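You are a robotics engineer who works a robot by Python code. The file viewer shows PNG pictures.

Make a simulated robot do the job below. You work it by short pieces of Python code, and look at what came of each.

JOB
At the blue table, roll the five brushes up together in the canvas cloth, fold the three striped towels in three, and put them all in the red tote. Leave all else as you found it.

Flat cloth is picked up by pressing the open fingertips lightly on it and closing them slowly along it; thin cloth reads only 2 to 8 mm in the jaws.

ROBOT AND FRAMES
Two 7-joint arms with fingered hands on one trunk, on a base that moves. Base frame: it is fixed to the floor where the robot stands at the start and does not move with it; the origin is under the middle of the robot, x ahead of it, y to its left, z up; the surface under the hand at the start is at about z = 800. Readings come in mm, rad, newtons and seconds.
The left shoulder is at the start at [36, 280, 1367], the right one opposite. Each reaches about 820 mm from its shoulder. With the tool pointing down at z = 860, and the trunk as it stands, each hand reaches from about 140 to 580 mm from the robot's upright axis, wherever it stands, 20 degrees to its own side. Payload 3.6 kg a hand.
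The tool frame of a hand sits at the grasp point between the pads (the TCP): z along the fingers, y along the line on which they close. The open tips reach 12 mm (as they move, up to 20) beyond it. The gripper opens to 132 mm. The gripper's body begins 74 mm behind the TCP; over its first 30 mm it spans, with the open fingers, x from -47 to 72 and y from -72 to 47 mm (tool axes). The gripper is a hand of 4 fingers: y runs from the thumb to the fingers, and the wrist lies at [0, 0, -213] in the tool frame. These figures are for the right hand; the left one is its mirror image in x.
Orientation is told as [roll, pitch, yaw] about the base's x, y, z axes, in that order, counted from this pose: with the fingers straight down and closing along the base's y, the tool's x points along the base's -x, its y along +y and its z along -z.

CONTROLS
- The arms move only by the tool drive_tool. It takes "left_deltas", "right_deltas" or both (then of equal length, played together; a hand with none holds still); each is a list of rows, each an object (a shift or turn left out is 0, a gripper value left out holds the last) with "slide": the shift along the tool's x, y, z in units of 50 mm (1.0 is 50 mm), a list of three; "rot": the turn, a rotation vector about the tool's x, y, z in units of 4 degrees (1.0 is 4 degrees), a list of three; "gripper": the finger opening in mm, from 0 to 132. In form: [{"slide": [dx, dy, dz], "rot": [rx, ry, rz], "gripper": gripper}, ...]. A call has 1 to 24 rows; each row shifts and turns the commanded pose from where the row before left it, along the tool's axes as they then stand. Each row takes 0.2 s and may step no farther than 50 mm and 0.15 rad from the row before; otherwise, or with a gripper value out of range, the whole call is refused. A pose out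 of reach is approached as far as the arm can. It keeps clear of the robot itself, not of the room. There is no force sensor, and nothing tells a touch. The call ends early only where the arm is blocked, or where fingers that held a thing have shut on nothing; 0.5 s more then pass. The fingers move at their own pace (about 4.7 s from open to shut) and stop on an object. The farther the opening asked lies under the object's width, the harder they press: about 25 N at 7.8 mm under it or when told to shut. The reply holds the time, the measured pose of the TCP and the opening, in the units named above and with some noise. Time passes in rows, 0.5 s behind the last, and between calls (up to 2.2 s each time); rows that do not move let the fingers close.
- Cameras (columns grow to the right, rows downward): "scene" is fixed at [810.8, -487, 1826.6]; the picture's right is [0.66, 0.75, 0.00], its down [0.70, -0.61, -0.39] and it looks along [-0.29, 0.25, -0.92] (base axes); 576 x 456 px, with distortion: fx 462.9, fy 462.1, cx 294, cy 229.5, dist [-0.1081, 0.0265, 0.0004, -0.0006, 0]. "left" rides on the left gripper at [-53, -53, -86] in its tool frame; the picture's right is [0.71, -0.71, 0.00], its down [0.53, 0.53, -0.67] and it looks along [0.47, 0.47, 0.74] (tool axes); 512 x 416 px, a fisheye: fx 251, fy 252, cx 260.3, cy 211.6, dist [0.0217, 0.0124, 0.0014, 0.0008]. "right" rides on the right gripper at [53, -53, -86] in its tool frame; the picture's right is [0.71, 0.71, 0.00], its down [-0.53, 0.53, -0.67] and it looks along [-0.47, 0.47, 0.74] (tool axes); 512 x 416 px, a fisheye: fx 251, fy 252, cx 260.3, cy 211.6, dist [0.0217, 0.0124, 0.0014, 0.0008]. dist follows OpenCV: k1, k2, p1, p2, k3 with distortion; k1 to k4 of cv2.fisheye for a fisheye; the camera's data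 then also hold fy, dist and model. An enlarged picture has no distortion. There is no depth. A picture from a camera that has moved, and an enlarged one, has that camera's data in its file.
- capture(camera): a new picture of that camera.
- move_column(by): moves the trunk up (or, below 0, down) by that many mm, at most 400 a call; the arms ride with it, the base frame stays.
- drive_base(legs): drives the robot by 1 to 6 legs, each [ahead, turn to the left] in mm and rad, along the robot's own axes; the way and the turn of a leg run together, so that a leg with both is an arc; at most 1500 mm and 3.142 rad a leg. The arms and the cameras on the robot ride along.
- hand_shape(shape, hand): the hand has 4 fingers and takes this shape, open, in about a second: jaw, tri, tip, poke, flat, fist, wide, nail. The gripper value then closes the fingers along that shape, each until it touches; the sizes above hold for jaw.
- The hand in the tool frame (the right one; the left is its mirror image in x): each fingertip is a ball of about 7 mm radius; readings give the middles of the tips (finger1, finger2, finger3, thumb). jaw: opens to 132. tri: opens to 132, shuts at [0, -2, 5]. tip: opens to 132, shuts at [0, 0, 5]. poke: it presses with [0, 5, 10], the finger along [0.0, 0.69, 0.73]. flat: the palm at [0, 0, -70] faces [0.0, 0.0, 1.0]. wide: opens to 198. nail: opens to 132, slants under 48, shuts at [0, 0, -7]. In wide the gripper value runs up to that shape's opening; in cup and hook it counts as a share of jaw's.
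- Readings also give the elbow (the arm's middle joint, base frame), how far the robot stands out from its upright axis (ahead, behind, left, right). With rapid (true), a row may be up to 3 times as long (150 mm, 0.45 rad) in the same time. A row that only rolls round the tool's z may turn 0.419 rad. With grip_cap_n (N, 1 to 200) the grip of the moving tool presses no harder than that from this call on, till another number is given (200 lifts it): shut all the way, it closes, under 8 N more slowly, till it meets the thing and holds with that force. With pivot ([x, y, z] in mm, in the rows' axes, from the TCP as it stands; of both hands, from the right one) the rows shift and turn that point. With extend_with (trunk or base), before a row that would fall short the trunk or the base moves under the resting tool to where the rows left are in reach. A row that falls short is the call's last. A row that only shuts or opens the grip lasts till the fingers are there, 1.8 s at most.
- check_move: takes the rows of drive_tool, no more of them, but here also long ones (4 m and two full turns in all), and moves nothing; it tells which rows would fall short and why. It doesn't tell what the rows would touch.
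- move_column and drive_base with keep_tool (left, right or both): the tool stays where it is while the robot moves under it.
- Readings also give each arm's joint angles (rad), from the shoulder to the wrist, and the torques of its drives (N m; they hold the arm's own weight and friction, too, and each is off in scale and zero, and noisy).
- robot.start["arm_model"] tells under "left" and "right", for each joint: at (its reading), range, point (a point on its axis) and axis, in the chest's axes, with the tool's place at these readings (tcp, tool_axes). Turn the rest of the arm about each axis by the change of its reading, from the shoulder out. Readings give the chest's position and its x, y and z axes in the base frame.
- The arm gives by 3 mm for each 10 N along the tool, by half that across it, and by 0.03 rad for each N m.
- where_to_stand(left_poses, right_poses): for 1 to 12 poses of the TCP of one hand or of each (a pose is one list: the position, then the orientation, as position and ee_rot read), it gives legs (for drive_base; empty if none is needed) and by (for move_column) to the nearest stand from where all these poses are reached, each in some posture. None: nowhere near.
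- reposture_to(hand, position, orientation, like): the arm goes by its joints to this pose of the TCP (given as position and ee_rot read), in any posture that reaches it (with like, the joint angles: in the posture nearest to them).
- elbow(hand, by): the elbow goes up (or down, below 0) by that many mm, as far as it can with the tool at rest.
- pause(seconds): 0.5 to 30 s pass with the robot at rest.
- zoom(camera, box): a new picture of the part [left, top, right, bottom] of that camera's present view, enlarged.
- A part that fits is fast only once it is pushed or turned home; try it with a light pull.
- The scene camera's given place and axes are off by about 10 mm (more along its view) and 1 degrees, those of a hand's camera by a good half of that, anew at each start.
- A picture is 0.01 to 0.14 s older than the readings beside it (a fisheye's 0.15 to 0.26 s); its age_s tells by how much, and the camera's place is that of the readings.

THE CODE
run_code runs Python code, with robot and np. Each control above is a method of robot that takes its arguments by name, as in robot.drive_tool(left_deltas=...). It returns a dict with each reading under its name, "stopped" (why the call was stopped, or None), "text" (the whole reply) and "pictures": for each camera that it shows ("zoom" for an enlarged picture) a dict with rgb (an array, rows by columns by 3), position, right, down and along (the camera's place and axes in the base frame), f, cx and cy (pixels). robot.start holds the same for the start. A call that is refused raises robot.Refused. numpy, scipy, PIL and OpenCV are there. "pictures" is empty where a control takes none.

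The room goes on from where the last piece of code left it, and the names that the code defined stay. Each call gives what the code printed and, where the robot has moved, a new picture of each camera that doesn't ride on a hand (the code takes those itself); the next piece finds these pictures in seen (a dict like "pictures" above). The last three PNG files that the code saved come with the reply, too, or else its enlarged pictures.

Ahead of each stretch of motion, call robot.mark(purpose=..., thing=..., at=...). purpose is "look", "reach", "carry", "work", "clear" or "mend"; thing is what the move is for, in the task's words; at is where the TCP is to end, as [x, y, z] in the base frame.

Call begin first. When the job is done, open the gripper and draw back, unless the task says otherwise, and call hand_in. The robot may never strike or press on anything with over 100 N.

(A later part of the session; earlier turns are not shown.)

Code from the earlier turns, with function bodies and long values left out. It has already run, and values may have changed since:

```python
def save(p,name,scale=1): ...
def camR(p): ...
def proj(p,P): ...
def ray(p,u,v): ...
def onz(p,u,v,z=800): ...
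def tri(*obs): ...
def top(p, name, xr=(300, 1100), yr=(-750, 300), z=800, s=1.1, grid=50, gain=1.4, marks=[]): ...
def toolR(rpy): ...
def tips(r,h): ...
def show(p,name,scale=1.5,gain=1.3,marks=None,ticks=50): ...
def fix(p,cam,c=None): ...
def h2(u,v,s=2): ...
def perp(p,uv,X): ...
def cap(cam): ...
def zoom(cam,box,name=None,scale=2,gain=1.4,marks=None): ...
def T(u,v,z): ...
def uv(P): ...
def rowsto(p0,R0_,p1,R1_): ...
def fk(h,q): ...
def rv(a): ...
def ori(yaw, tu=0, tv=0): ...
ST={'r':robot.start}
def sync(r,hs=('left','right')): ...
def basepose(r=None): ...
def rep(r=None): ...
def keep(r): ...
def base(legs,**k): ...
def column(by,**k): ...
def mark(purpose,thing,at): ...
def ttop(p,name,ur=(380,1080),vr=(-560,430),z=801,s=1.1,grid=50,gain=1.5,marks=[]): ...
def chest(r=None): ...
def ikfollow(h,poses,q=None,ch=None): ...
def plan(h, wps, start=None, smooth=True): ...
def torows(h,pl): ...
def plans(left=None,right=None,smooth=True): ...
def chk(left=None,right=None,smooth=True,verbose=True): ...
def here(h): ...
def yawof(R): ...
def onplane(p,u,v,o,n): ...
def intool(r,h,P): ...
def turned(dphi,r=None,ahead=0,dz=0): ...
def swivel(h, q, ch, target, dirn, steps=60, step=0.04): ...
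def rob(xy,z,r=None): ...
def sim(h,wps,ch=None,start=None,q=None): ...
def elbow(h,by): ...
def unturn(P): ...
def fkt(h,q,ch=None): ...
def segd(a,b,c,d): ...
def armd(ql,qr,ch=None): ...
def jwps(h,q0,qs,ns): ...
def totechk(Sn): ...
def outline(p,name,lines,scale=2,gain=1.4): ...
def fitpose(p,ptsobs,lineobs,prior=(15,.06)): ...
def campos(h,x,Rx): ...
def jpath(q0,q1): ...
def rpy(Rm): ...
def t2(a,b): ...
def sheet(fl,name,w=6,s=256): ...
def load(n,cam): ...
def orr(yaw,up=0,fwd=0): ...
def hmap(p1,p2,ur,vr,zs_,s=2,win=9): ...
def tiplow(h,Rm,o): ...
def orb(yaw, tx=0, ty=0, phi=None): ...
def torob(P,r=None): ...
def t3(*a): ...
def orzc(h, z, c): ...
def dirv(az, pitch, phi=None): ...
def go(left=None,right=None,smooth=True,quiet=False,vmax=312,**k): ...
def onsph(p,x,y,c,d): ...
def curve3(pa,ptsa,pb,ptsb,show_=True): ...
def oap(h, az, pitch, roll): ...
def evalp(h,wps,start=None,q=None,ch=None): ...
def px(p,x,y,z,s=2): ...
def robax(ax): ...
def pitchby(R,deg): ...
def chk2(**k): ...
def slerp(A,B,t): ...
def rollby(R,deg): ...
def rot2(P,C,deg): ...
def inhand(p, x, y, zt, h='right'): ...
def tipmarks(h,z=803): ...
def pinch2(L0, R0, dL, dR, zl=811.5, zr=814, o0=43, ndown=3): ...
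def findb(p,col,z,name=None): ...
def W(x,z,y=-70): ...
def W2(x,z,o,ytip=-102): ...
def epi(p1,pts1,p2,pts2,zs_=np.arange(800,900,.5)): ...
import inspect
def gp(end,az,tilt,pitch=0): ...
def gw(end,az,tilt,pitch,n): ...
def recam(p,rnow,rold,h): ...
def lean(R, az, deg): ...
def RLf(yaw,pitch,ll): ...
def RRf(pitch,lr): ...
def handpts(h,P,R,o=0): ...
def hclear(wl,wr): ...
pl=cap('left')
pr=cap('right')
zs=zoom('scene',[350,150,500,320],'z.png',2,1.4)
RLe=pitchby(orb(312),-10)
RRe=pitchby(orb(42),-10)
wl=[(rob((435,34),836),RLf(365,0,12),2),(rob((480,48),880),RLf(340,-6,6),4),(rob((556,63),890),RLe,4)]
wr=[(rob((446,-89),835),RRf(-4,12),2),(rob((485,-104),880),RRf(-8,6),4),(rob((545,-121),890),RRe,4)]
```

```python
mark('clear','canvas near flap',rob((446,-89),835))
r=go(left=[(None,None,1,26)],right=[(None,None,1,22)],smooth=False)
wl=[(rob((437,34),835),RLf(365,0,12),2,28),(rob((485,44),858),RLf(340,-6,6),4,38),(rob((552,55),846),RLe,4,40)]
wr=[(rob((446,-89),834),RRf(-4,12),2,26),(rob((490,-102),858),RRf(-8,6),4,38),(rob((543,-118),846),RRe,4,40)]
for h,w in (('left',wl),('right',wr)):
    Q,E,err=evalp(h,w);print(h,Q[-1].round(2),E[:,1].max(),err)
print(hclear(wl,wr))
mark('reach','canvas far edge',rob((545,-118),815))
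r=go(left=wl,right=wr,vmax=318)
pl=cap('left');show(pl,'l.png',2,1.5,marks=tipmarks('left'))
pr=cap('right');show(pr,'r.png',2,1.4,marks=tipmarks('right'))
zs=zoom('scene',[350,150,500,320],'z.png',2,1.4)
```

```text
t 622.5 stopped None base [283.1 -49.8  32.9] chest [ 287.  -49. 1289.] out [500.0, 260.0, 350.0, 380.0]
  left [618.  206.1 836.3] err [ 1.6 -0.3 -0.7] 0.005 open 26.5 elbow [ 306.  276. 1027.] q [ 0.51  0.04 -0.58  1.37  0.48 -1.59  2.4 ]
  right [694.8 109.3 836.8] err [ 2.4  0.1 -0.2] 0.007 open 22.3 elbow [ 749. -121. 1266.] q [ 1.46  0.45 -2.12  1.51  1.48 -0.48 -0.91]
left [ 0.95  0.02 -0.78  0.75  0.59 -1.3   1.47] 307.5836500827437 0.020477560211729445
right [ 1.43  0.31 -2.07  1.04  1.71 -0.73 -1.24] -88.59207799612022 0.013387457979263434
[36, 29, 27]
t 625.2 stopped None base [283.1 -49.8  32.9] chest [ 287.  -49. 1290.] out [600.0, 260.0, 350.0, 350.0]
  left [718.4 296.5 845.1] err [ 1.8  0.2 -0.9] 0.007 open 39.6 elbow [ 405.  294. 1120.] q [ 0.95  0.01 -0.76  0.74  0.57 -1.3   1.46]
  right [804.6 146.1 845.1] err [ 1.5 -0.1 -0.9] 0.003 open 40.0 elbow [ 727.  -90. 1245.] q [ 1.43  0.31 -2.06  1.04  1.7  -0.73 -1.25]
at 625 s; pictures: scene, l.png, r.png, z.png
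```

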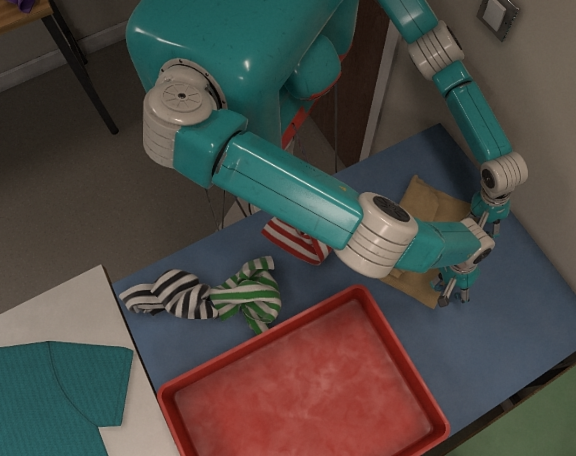

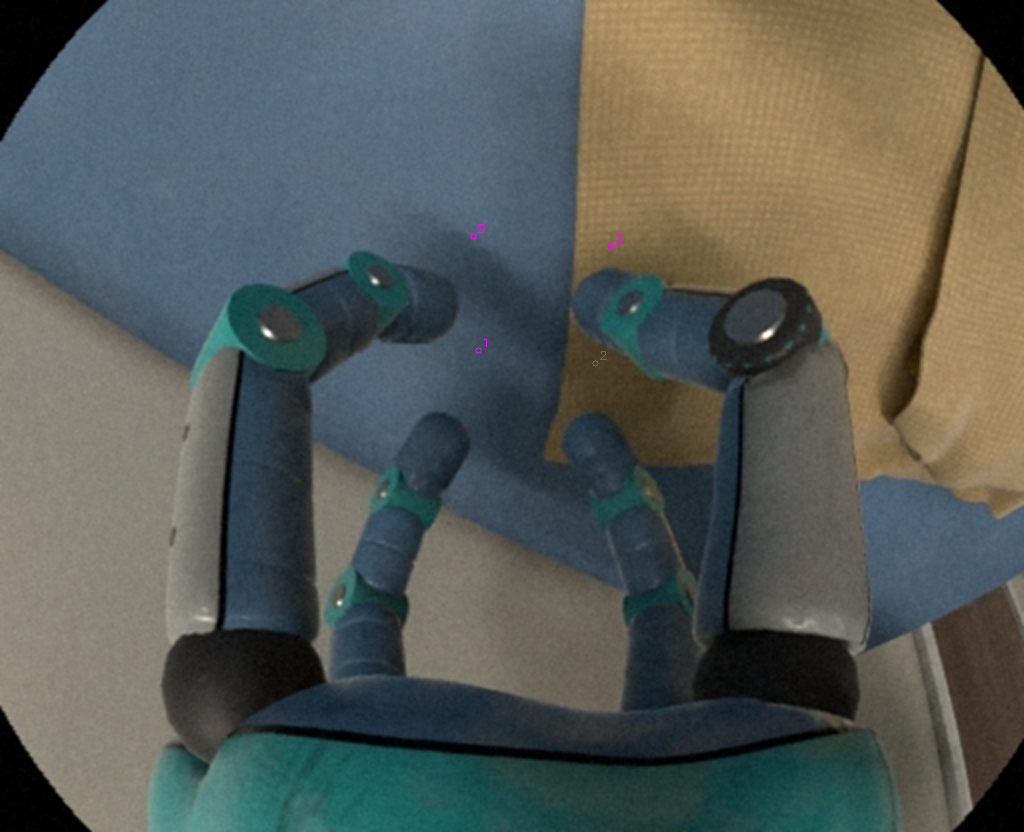

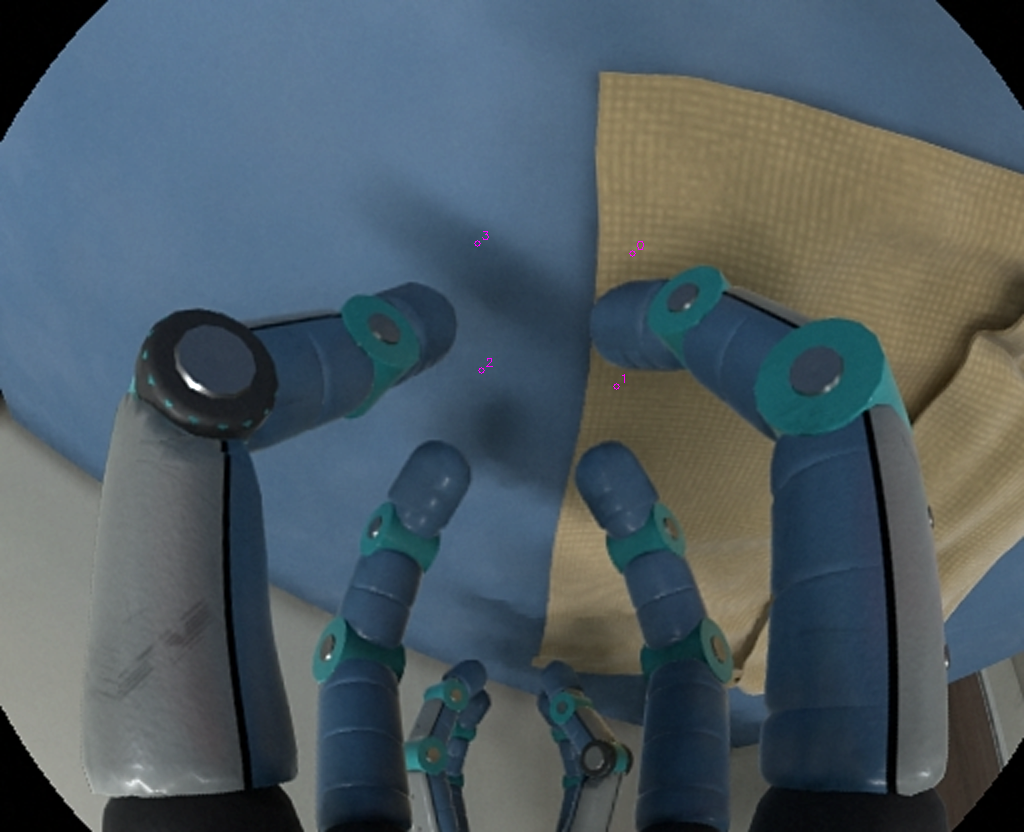

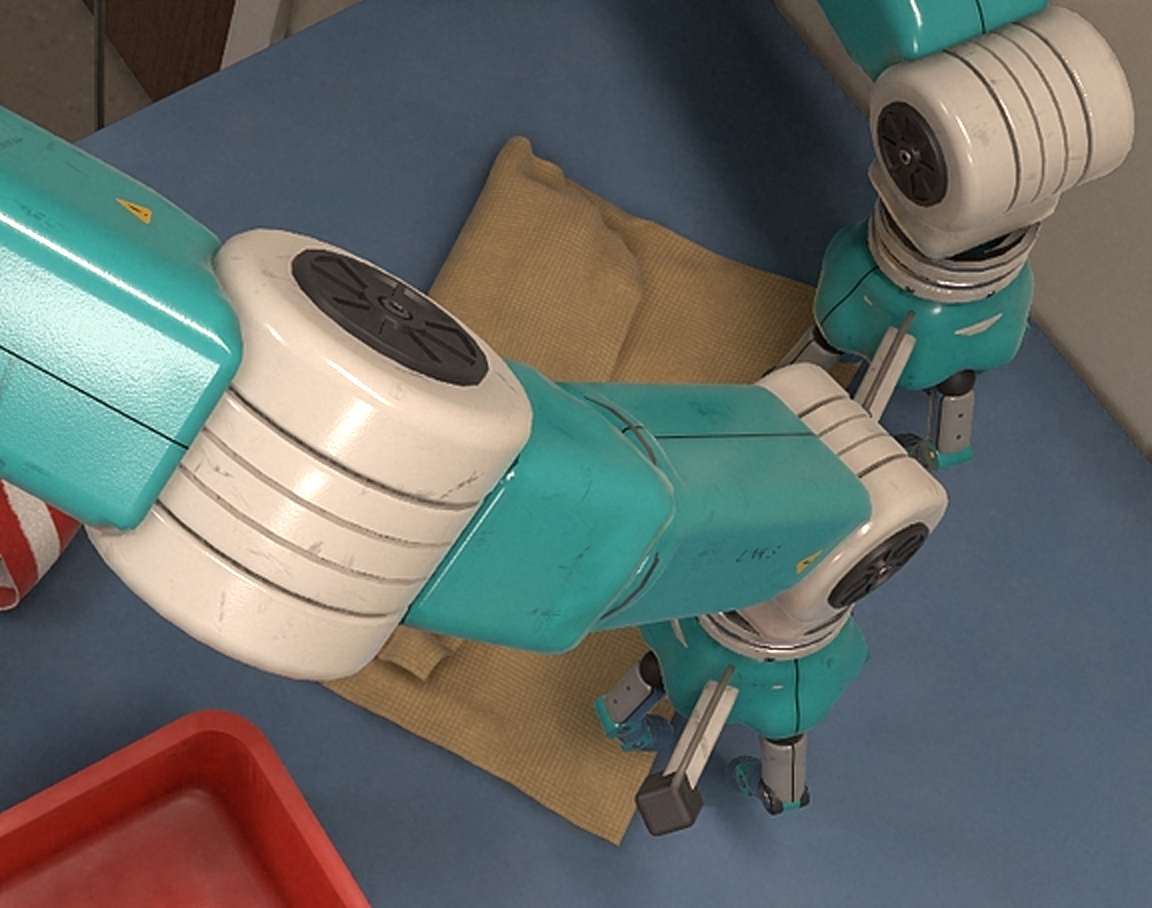

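```python
r=go(right=[(rob((543,-118),817),RRe,3,40),(None,None,1,0)],left=[(rob((552,54),832),RLe,3,40),(None,None,1,40)],smooth=False,grip_cap_n=7)
pr=cap('right');show(pr,'r.png',2,1.4)
pl=cap('left');show(pl,'l.png',2,1.5,marks=tipmarks('left'))
```

```text
t 628.4 stopped None base [283.1 -49.8  32.9] chest [ 286.  -50. 1289.] out [590.0, 260.0, 350.0, 350.0]
  left [718.  295.2 831.2] err [ 0.8 -0.3 -0.8] 0.009 open 39.6 elbow [ 410.  285. 1121.] q [ 0.96 -0.02 -0.76  0.65  0.56 -1.24  1.44]
  right [805.  147.7 821.4] err [1.9 1.5 4.4] 0.004 open 0.0 elbow [ 717.  -86. 1220.] q [ 1.36  0.26 -2.05  0.93  1.7  -0.72 -1.3 ]
at 629 s; pictures: scene, r.png, l.png
```

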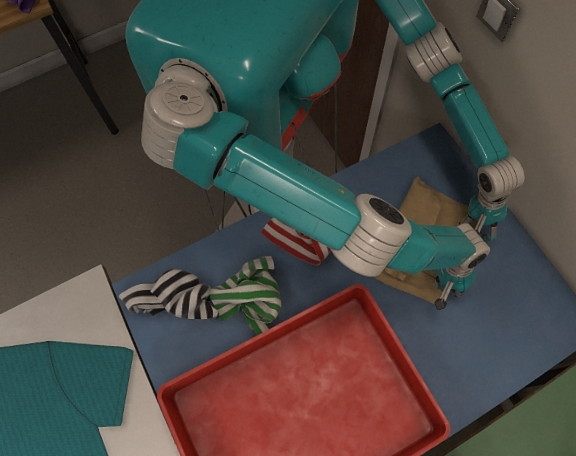

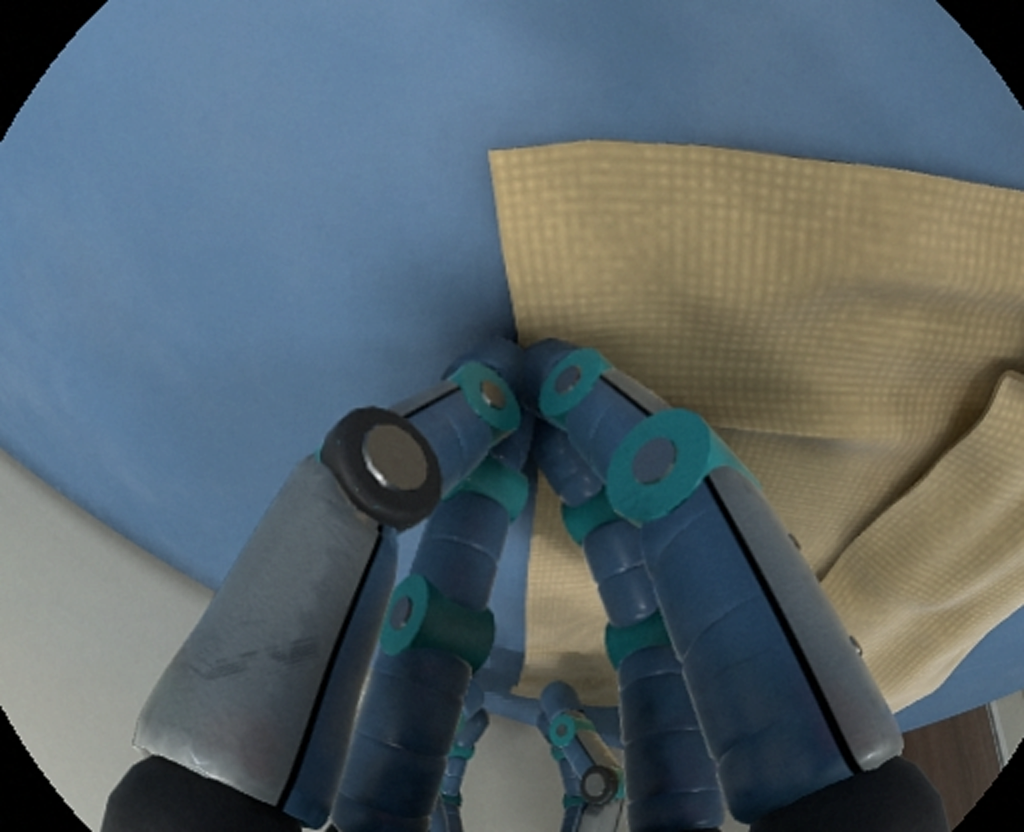

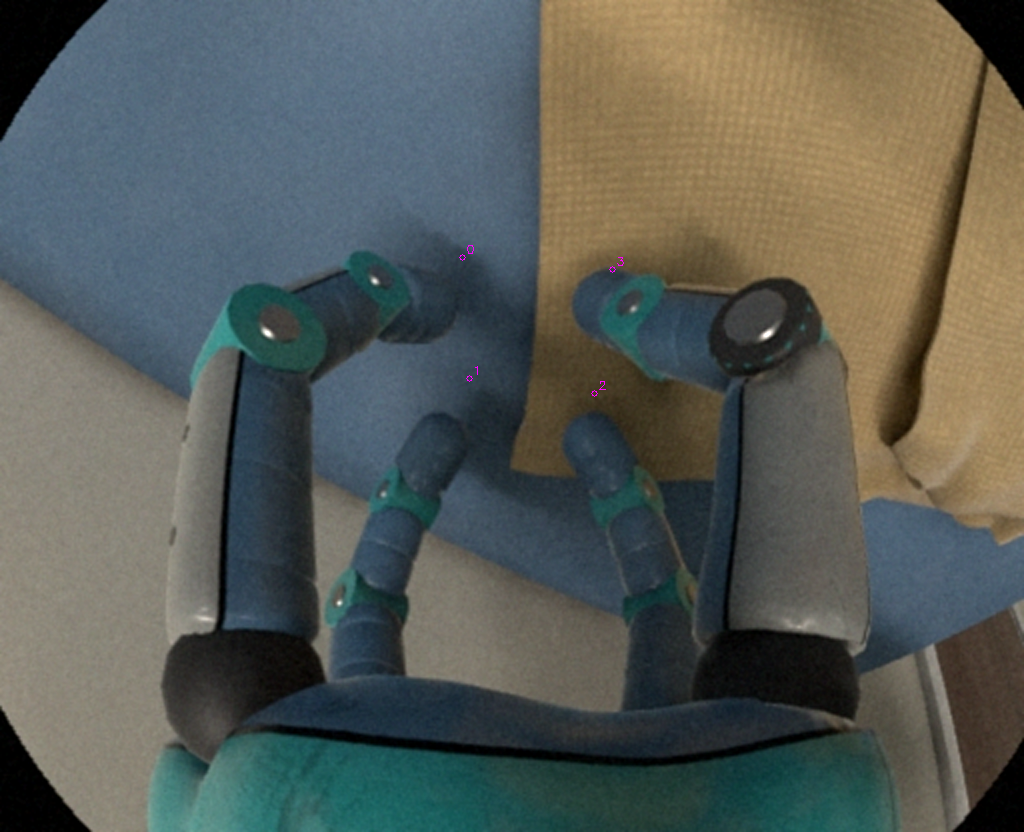

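```python
zr=zoom('right',[205,140,335,270],'r.png',2,2.0)
zs=zoom('scene',[410,265,490,325],'z.png',2,1.5)
print([torob(px(pr,x,y,803)).round(1) for x,y in [(490,152),(512,300),(533,520),(525,670)]])
print([torob(t).round(1) for t in tips(ST['r'],'right')])
print([torob(px(pl,x,y,803)).round(1) for x,y in [(542,10),(538,270),(528,395),(512,468)]])
```

```text
[array([ 553. , -164.5,  803. ]), array([ 550.6, -135.1,  803. ]), array([548.2, -64.5, 803. ]), array([555.1,  64.5, 803. ])]
[array([ 543.9, -121.4,  811.9]), array([ 538.5, -109.8,  813.3]), array([ 551.5, -113.4,  812.6]), array([ 552. , -122.3,  813.6])]
[array([549. , -22.7, 803. ]), array([551.8,  36.5, 803. ]), array([555.7,  75.4, 803. ]), array([562.2, 106.8, 803. ])]
at 632 s; pictures: r.png, z.png
```

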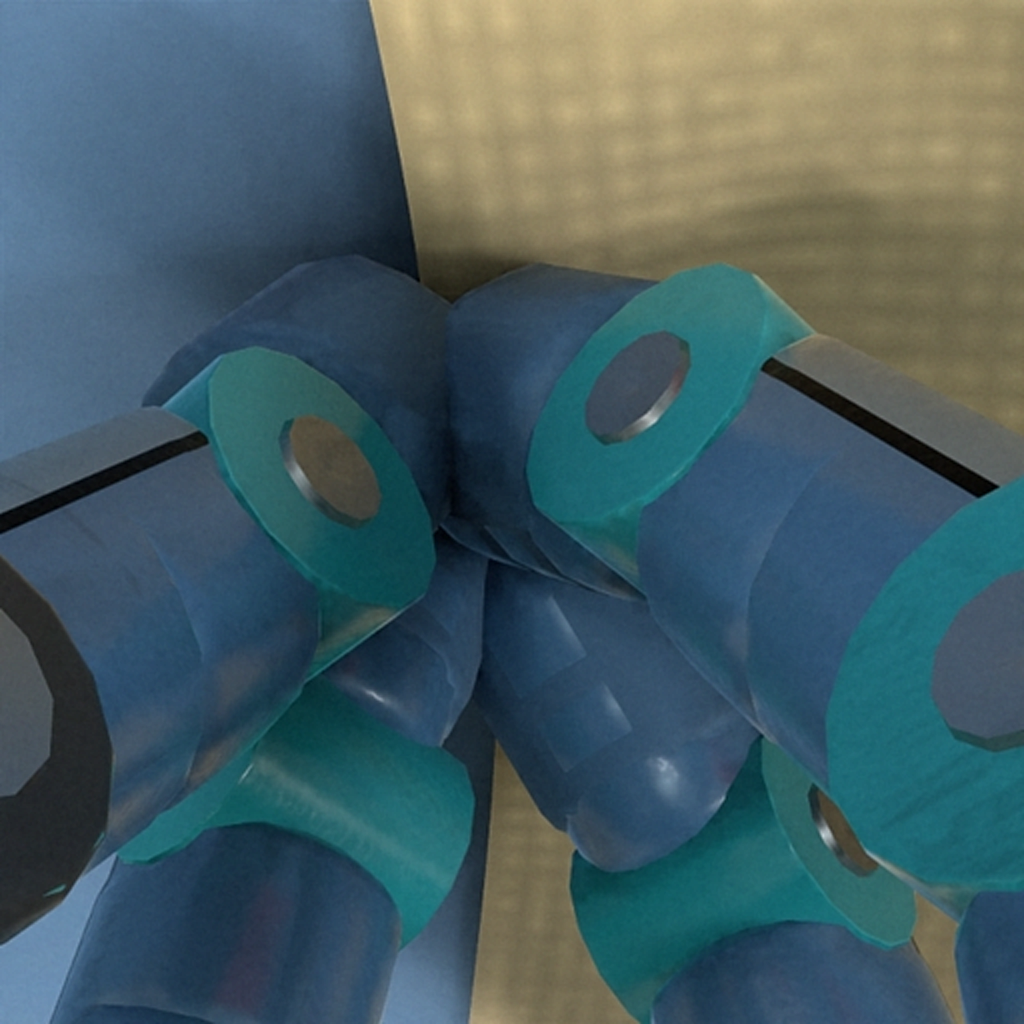

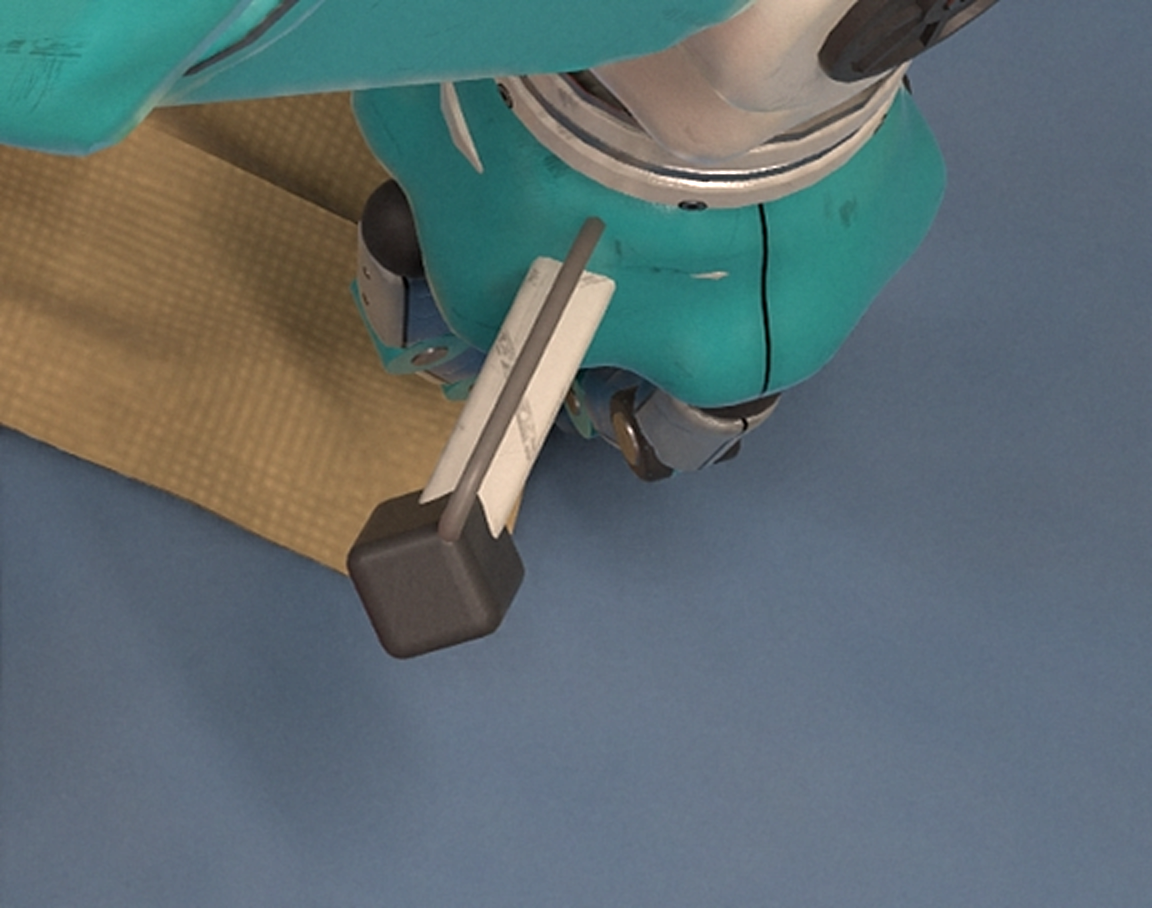

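```python
r=go(right=[(rob((545,-110),826),RRe,2),(rob((546,-104),829),RRe,2)],left=[(rob((560,50),828),RLe,2,40),(rob((561,50),822),RLe,2,40)])
pr=cap('right');show(pr,'r.png',2,1.4)
pl=cap('left');show(pl,'l.png',2,1.5,marks=tipmarks('left'))
print([torob(px(pr,x,y,803)).round(1) for x,y in [(490,152)]],[torob(t).round(1) for t in tips(ST['r'],'left')])
```

```text
t 635.1 stopped None base [283.1 -49.8  32.9] chest [ 288.  -49. 1290.] out [600.0, 260.0, 360.0, 340.0]
  left [729.  296.5 820.3] err [ 2.2 -0.6 -1.7] 0.009 open 39.6 elbow [ 432.  259. 1144.] q [ 1.05 -0.11 -0.73  0.37  0.6  -1.11  1.36]
  right [800.5 159.6 828.2] err [ 2.5  0.  -0.8] 0.003 open 0.0 elbow [ 713.  -80. 1221.] q [ 1.37  0.24 -2.03  0.91  1.71 -0.75 -1.3 ]
[array([ 557.8, -150.2,  803. ])] [array([580.6,  28.5, 817.9]), array([582.7,  65.9, 818.7]), array([546.9,  67.8, 812.7]), array([544. ,  30.3, 811.7])]
at 636 s; pictures: scene, r.png, l.png
```

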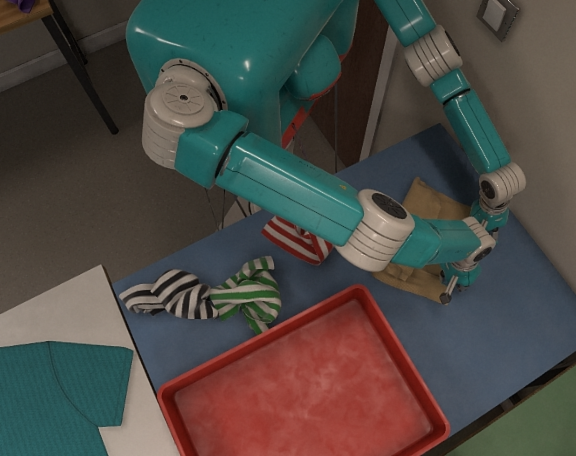

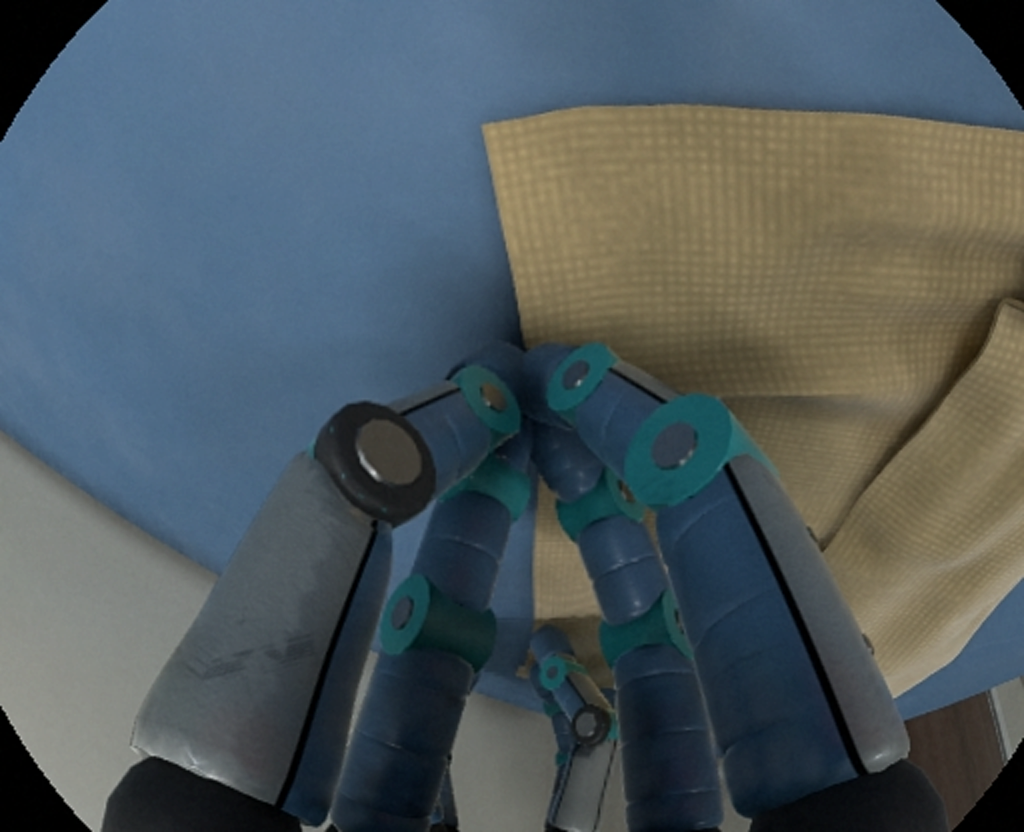

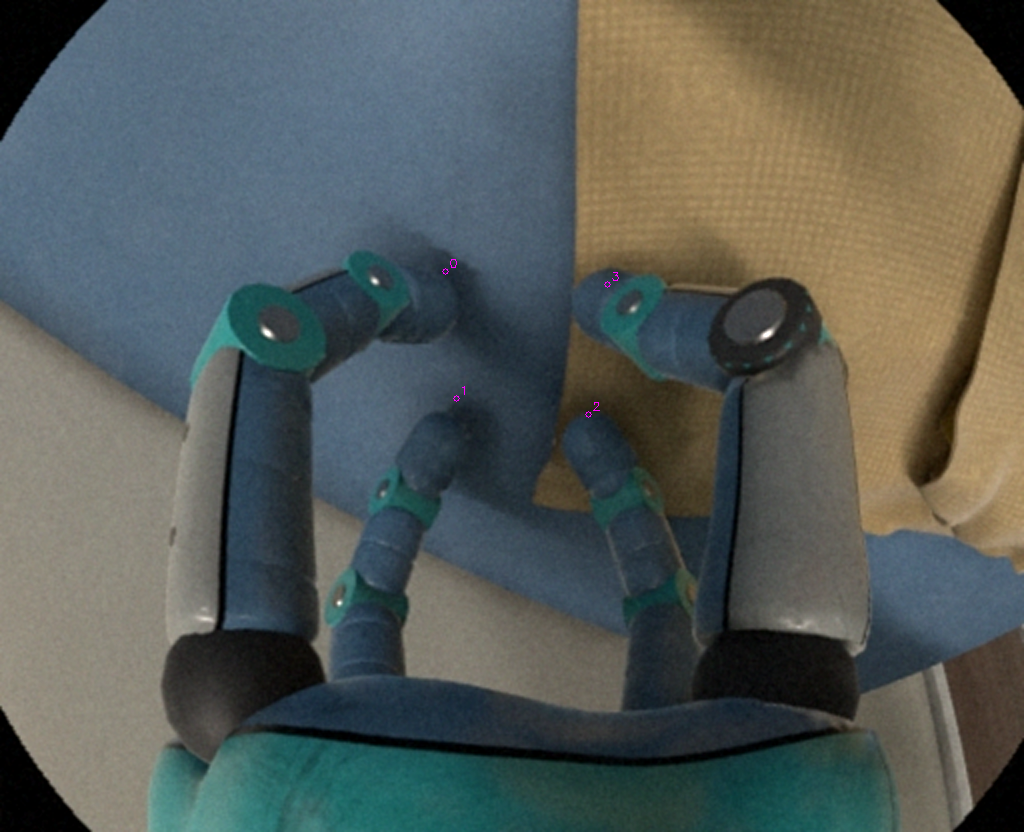

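```python
r=go(left=[(rob((559,50),815.5),RLe,2,40),(None,None,1,0)],smooth=False,grip_cap_n=7)
pr=cap('right');show(pr,'r.png',2,1.4)
pl=cap('left');show(pl,'l.png',2,1.5)
zs=zoom('scene',[350,150,500,320],'z.png',2,1.4)
print([torob(t).round(1) for t in tips(ST['r'],'left')])
```

```text
t 640.8 stopped None base [283.1 -49.8  32.9] chest [ 287.  -50. 1289.] out [590.0, 260.0, 360.0, 340.0]
  left [727.5 295.8 816.4] err [ 2.3 -0.1  0.9] 0.007 open 0.0 elbow [ 432.  255. 1146.] q [ 1.06 -0.12 -0.73  0.33  0.6  -1.08  1.35]
  right [800.2 159.3 828.2] err [ 2.2 -0.3 -0.8] 0.003 open 0.0 elbow [ 713.  -80. 1221.] q [ 1.37  0.24 -2.03  0.91  1.71 -0.75 -1.3 ]
[array([566.7,  45.3, 807.7]), array([566.7,  52.4, 808.7]), array([555.4,  55.7, 809.6]), array([557.6,  44.2, 808.1])]
at 642 s; pictures: scene, r.png, l.png, z.png
```

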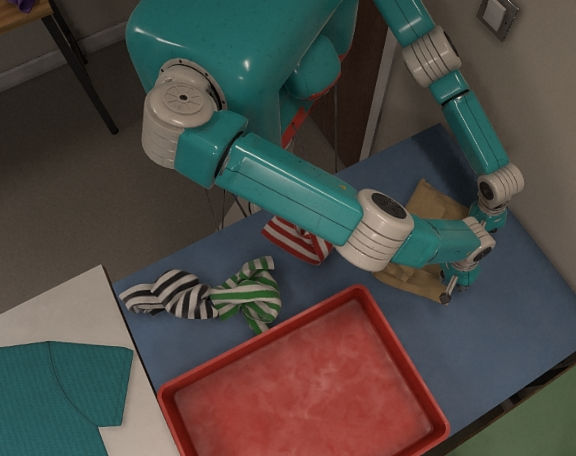

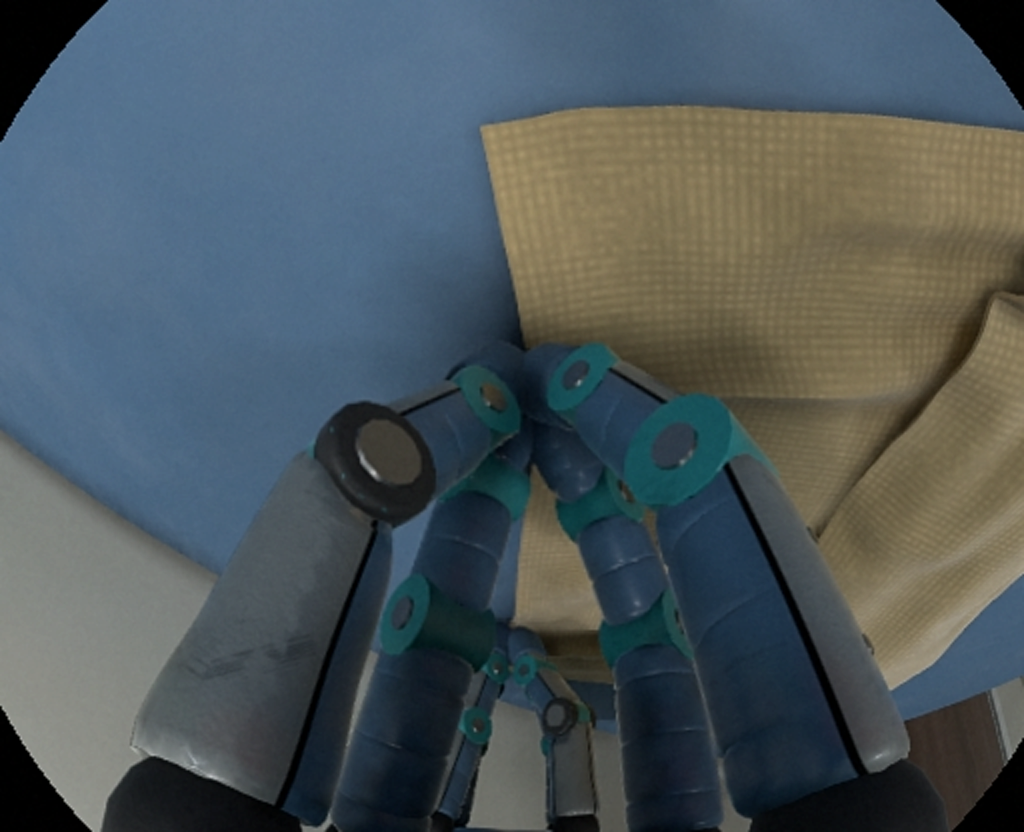

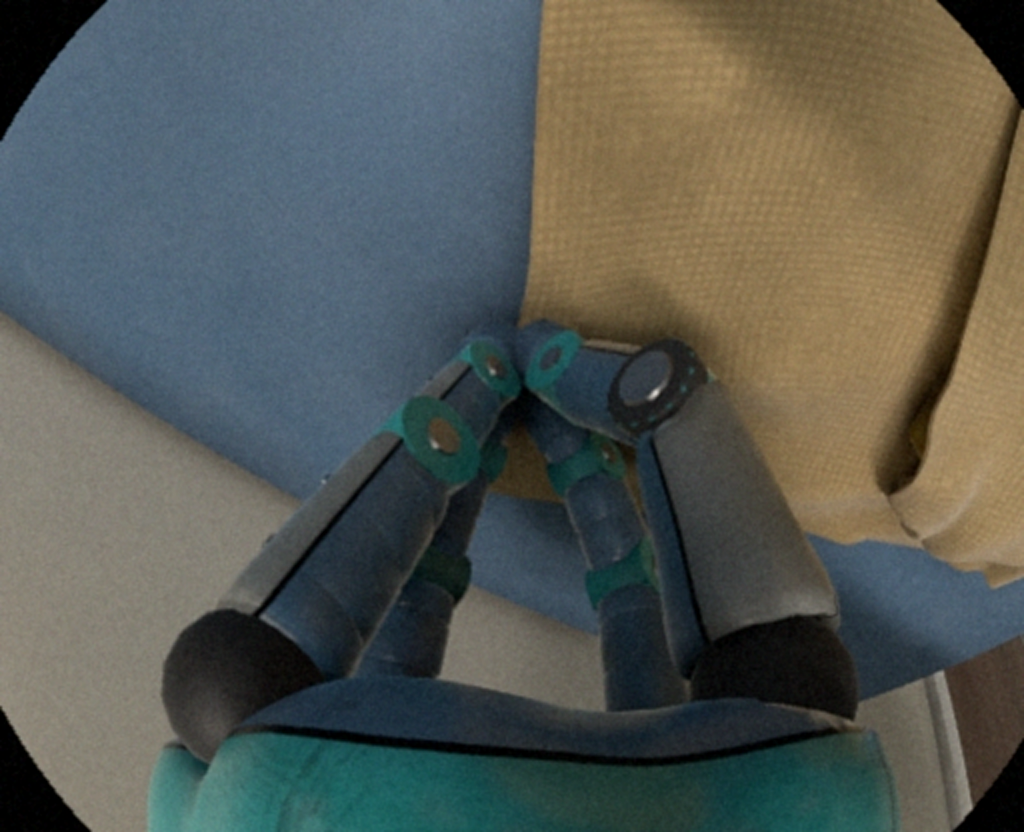

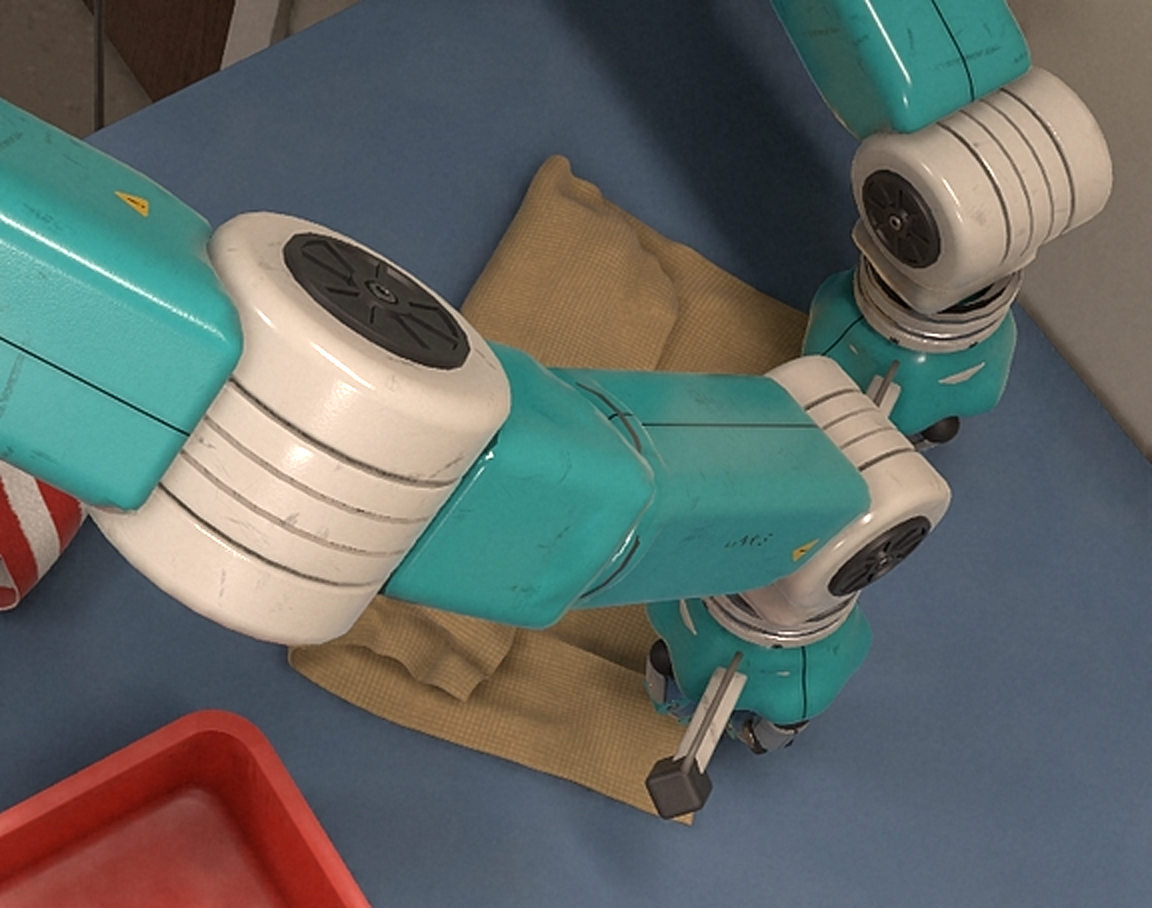

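```python
print('fold',[torob(px(zs,x,y,815)).round(1)[:2] for x,y in [(545,165),(505,235),(463,305),(290,655)]])
print('inner edge S',[torob(px(zs,x,y,z)).round(1)[:2] for x,y,z in [(675,290,815),(660,365,815),(515,635,812),(468,698,808)]])
print('inner edge L',[torob(px(pl,x,y,z)).round(1)[:2] for x,y,z in [(1020,105,812),(985,270,812),(940,385,815),(890,495,808)]])
print('yellow end L',torob(px(pl,915,440,812)).round(1))
print('inner edge R',[torob(px(pr,x,y,z)).round(1)[:2] for x,y,z in [(997,297,808),(935,385,812),(820,535,812)]])
print('fold R',[torob(px(pr,x,y,815)).round(1)[:2] for x,y in [(1020,580),(940,660),(890,688)]])
```

```text
fold [array([379.5, 110.2]), array([377.1,  65.8]), array([374.,  22.]), array([ 373.9, -173.7])]
inner edge S [array([459.2,  76.6]), array([467.1,  36.7]), array([ 458.5, -116.5]), array([ 451.8, -151.9])]
inner edge L [array([470. , -22.9]), array([465.6,   9.2]), array([466.5,  35.9]), array([456. ,  79.4])]
yellow end L [462.4  54.8 812. ]
inner edge R [array([ 448.7, -135.4]), array([ 457.9, -113.3]), array([466.2, -57.3])]
fold R [array([365.8, -36.3]), array([355.1,  35.6]), array([363. ,  71.2])]
at 642 s; pictures: none, as the robot has not moved
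```

```python
def RLg(yaw,p): return pitchby(orb(yaw),p)
wl=[(rob((558,50),832),RLg(312,-10),2),(rob((544,48),862),RLg(313,-13),2),(rob((508,45),899),RLg(316,-18),3),(rob((456,42),914),RLg(320,-24),3)]
wr=[(rob((547,-105),836),RLg(42,-10),2),(rob((535,-107),861),RLg(42,-13),2),(rob((500,-110),897),RLg(43,-18),3),(rob((449,-112),911),RLg(44,-24),3)]
wl2=[(rob((411,42),902),RLg(324,-30),3),(rob((384,42),877),RLg(327,-35),2),(rob((371,42),848),RLg(329,-38),2),(rob((369,42),831),RLg(330,-38),2)]
wr2=[(rob((405,-112),900),RLg(45,-30),3),(rob((379,-112),875),RLg(45,-35),2),(rob((365,-112),847),RLg(45,-38),2),(rob((362,-112),831),RLg(45,-38),2)]
for h,w in (('left',wl+wl2),('right',wr+wr2)):
    Q,E,err=evalp(h,w);print(h,Q[-1].round(2),E[:,1].max(),Q[:,5].min(),err)
print(chk2(left=wl+wl2,right=wr+wr2),hclear(wl+wl2,wr+wr2))
```

```text
left [ 0.35  0.22 -1.16  1.74 -0.24 -1.46  2.34] 323.5435839181893 -1.662930240801298 0.025449961108703286
right [ 1.4   0.22 -2.3   1.9   0.38 -1.29  0.26] -76.4818100447054 -1.2911607699934395 0.022949098023945968
['every row is in reach'] [11, 10, 10, 10, 11, 13, 14, 14]
at 645 s; pictures: scene
```

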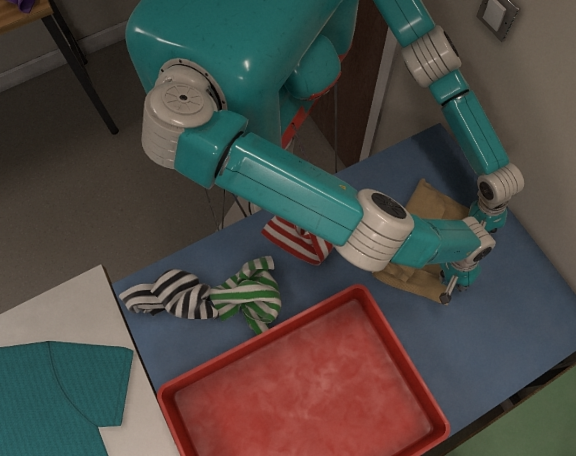

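```python
wl=[(rob((558,50),832),RLg(315,-10),2),(rob((544,48),862),RLg(320,-13),2),(rob((508,45),899),RLg(328,-18),3),(rob((456,42),914),RLg(336,-23),3)]
wr=[(rob((547,-105),836),RRf(-10,2),2),(rob((535,-107),861),RRf(-13,4),2),(rob((500,-110),897),RRf(-18,5),3),(rob((449,-112),911),RRf(-24,5),3)]
wl2=[(rob((411,42),902),RLg(340,-28),3),(rob((384,42),877),RLg(342,-32),2),(rob((371,42),848),RLg(343,-35),2),(rob((369,42),831),RLg(343,-35),2)]
wr2=[(rob((405,-112),900),RRf(-30,5),3),(rob((379,-112),875),RRf(-35,5),2),(rob((365,-112),847),RRf(-38,5),2),(rob((362,-112),831),RRf(-38,5),2)]
for h,w in (('left',wl+wl2),('right',wr+wr2)):
    Q,E,err=evalp(h,w);print(h,Q[-1].round(2),E[:,1].max(),Q[:,5].min(),err)
print(chk2(left=wl+wl2,right=wr+wr2),hclear(wl+wl2,wr+wr2))
mark('work','canvas far flap (roll it over the brushes)',wr2[-1][0])
r=go(left=wl,right=wr)
pr=cap('right');show(pr,'r.png',2,1.4)
pl=cap('left');show(pl,'l.png',2,1.5)
zs=zoom('scene',[350,150,500,320],'z.png',2,1.4)
```

```text
left [ 0.33  0.2  -1.11  1.74 -0.2  -1.47  2.49] 316.08788098074325 -1.6828128781399212 0.025130758678029688
right [ 1.31  0.33 -2.23  1.92  0.25 -1.29  0.22] -82.30530172361783 -1.2955496966426654 0.029226225304583985
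['every row is in reach'] [14, 18, 21, 23, 25, 26, 27, 26]
Traceback (most recent call last):
  File "code254", line 9, in <module>
    r=go(left=wl,right=wr)
  File "code122", line 6, in go
    assert m<=max(vmax,v0+1),'left elbow would reach v=%d'%m
           ^^^^^^^^^^^^^^^^^
AssertionError: left elbow would reach v=316
at 647 s; pictures: scene
```

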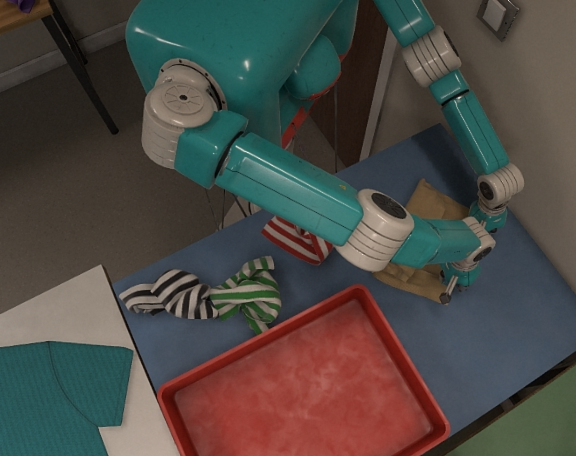

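```python
r=go(left=wl,right=wr,vmax=320)
pr=cap('right');show(pr,'r.png',2,1.4)
pl=cap('left');show(pl,'l.png',2,1.5)
zs=zoom('scene',[350,150,500,320],'z.png',2,1.4)
```

```text
t 652.1 stopped None base [283.1 -49.8  32.9] chest [ 287.  -49. 1290.] out [470.0, 260.0, 350.0, 380.0]
  left [644.4 232.2 913.6] err [ 1.3 -1.1 -0.4] 0.005 open 0.0 elbow [ 320.  313. 1050.] q [ 0.63  0.15 -0.84  1.63  0.24 -1.67  2.17]
  right [722.9 100.1 910.9] err [ 2.  -0.1 -0.1] 0.009 open 0.0 elbow [ 753. -125. 1327.] q [ 1.63  0.52 -2.15  1.85  0.8  -0.77 -0.2 ]
at 654 s; pictures: scene, r.png, l.png, z.png
```

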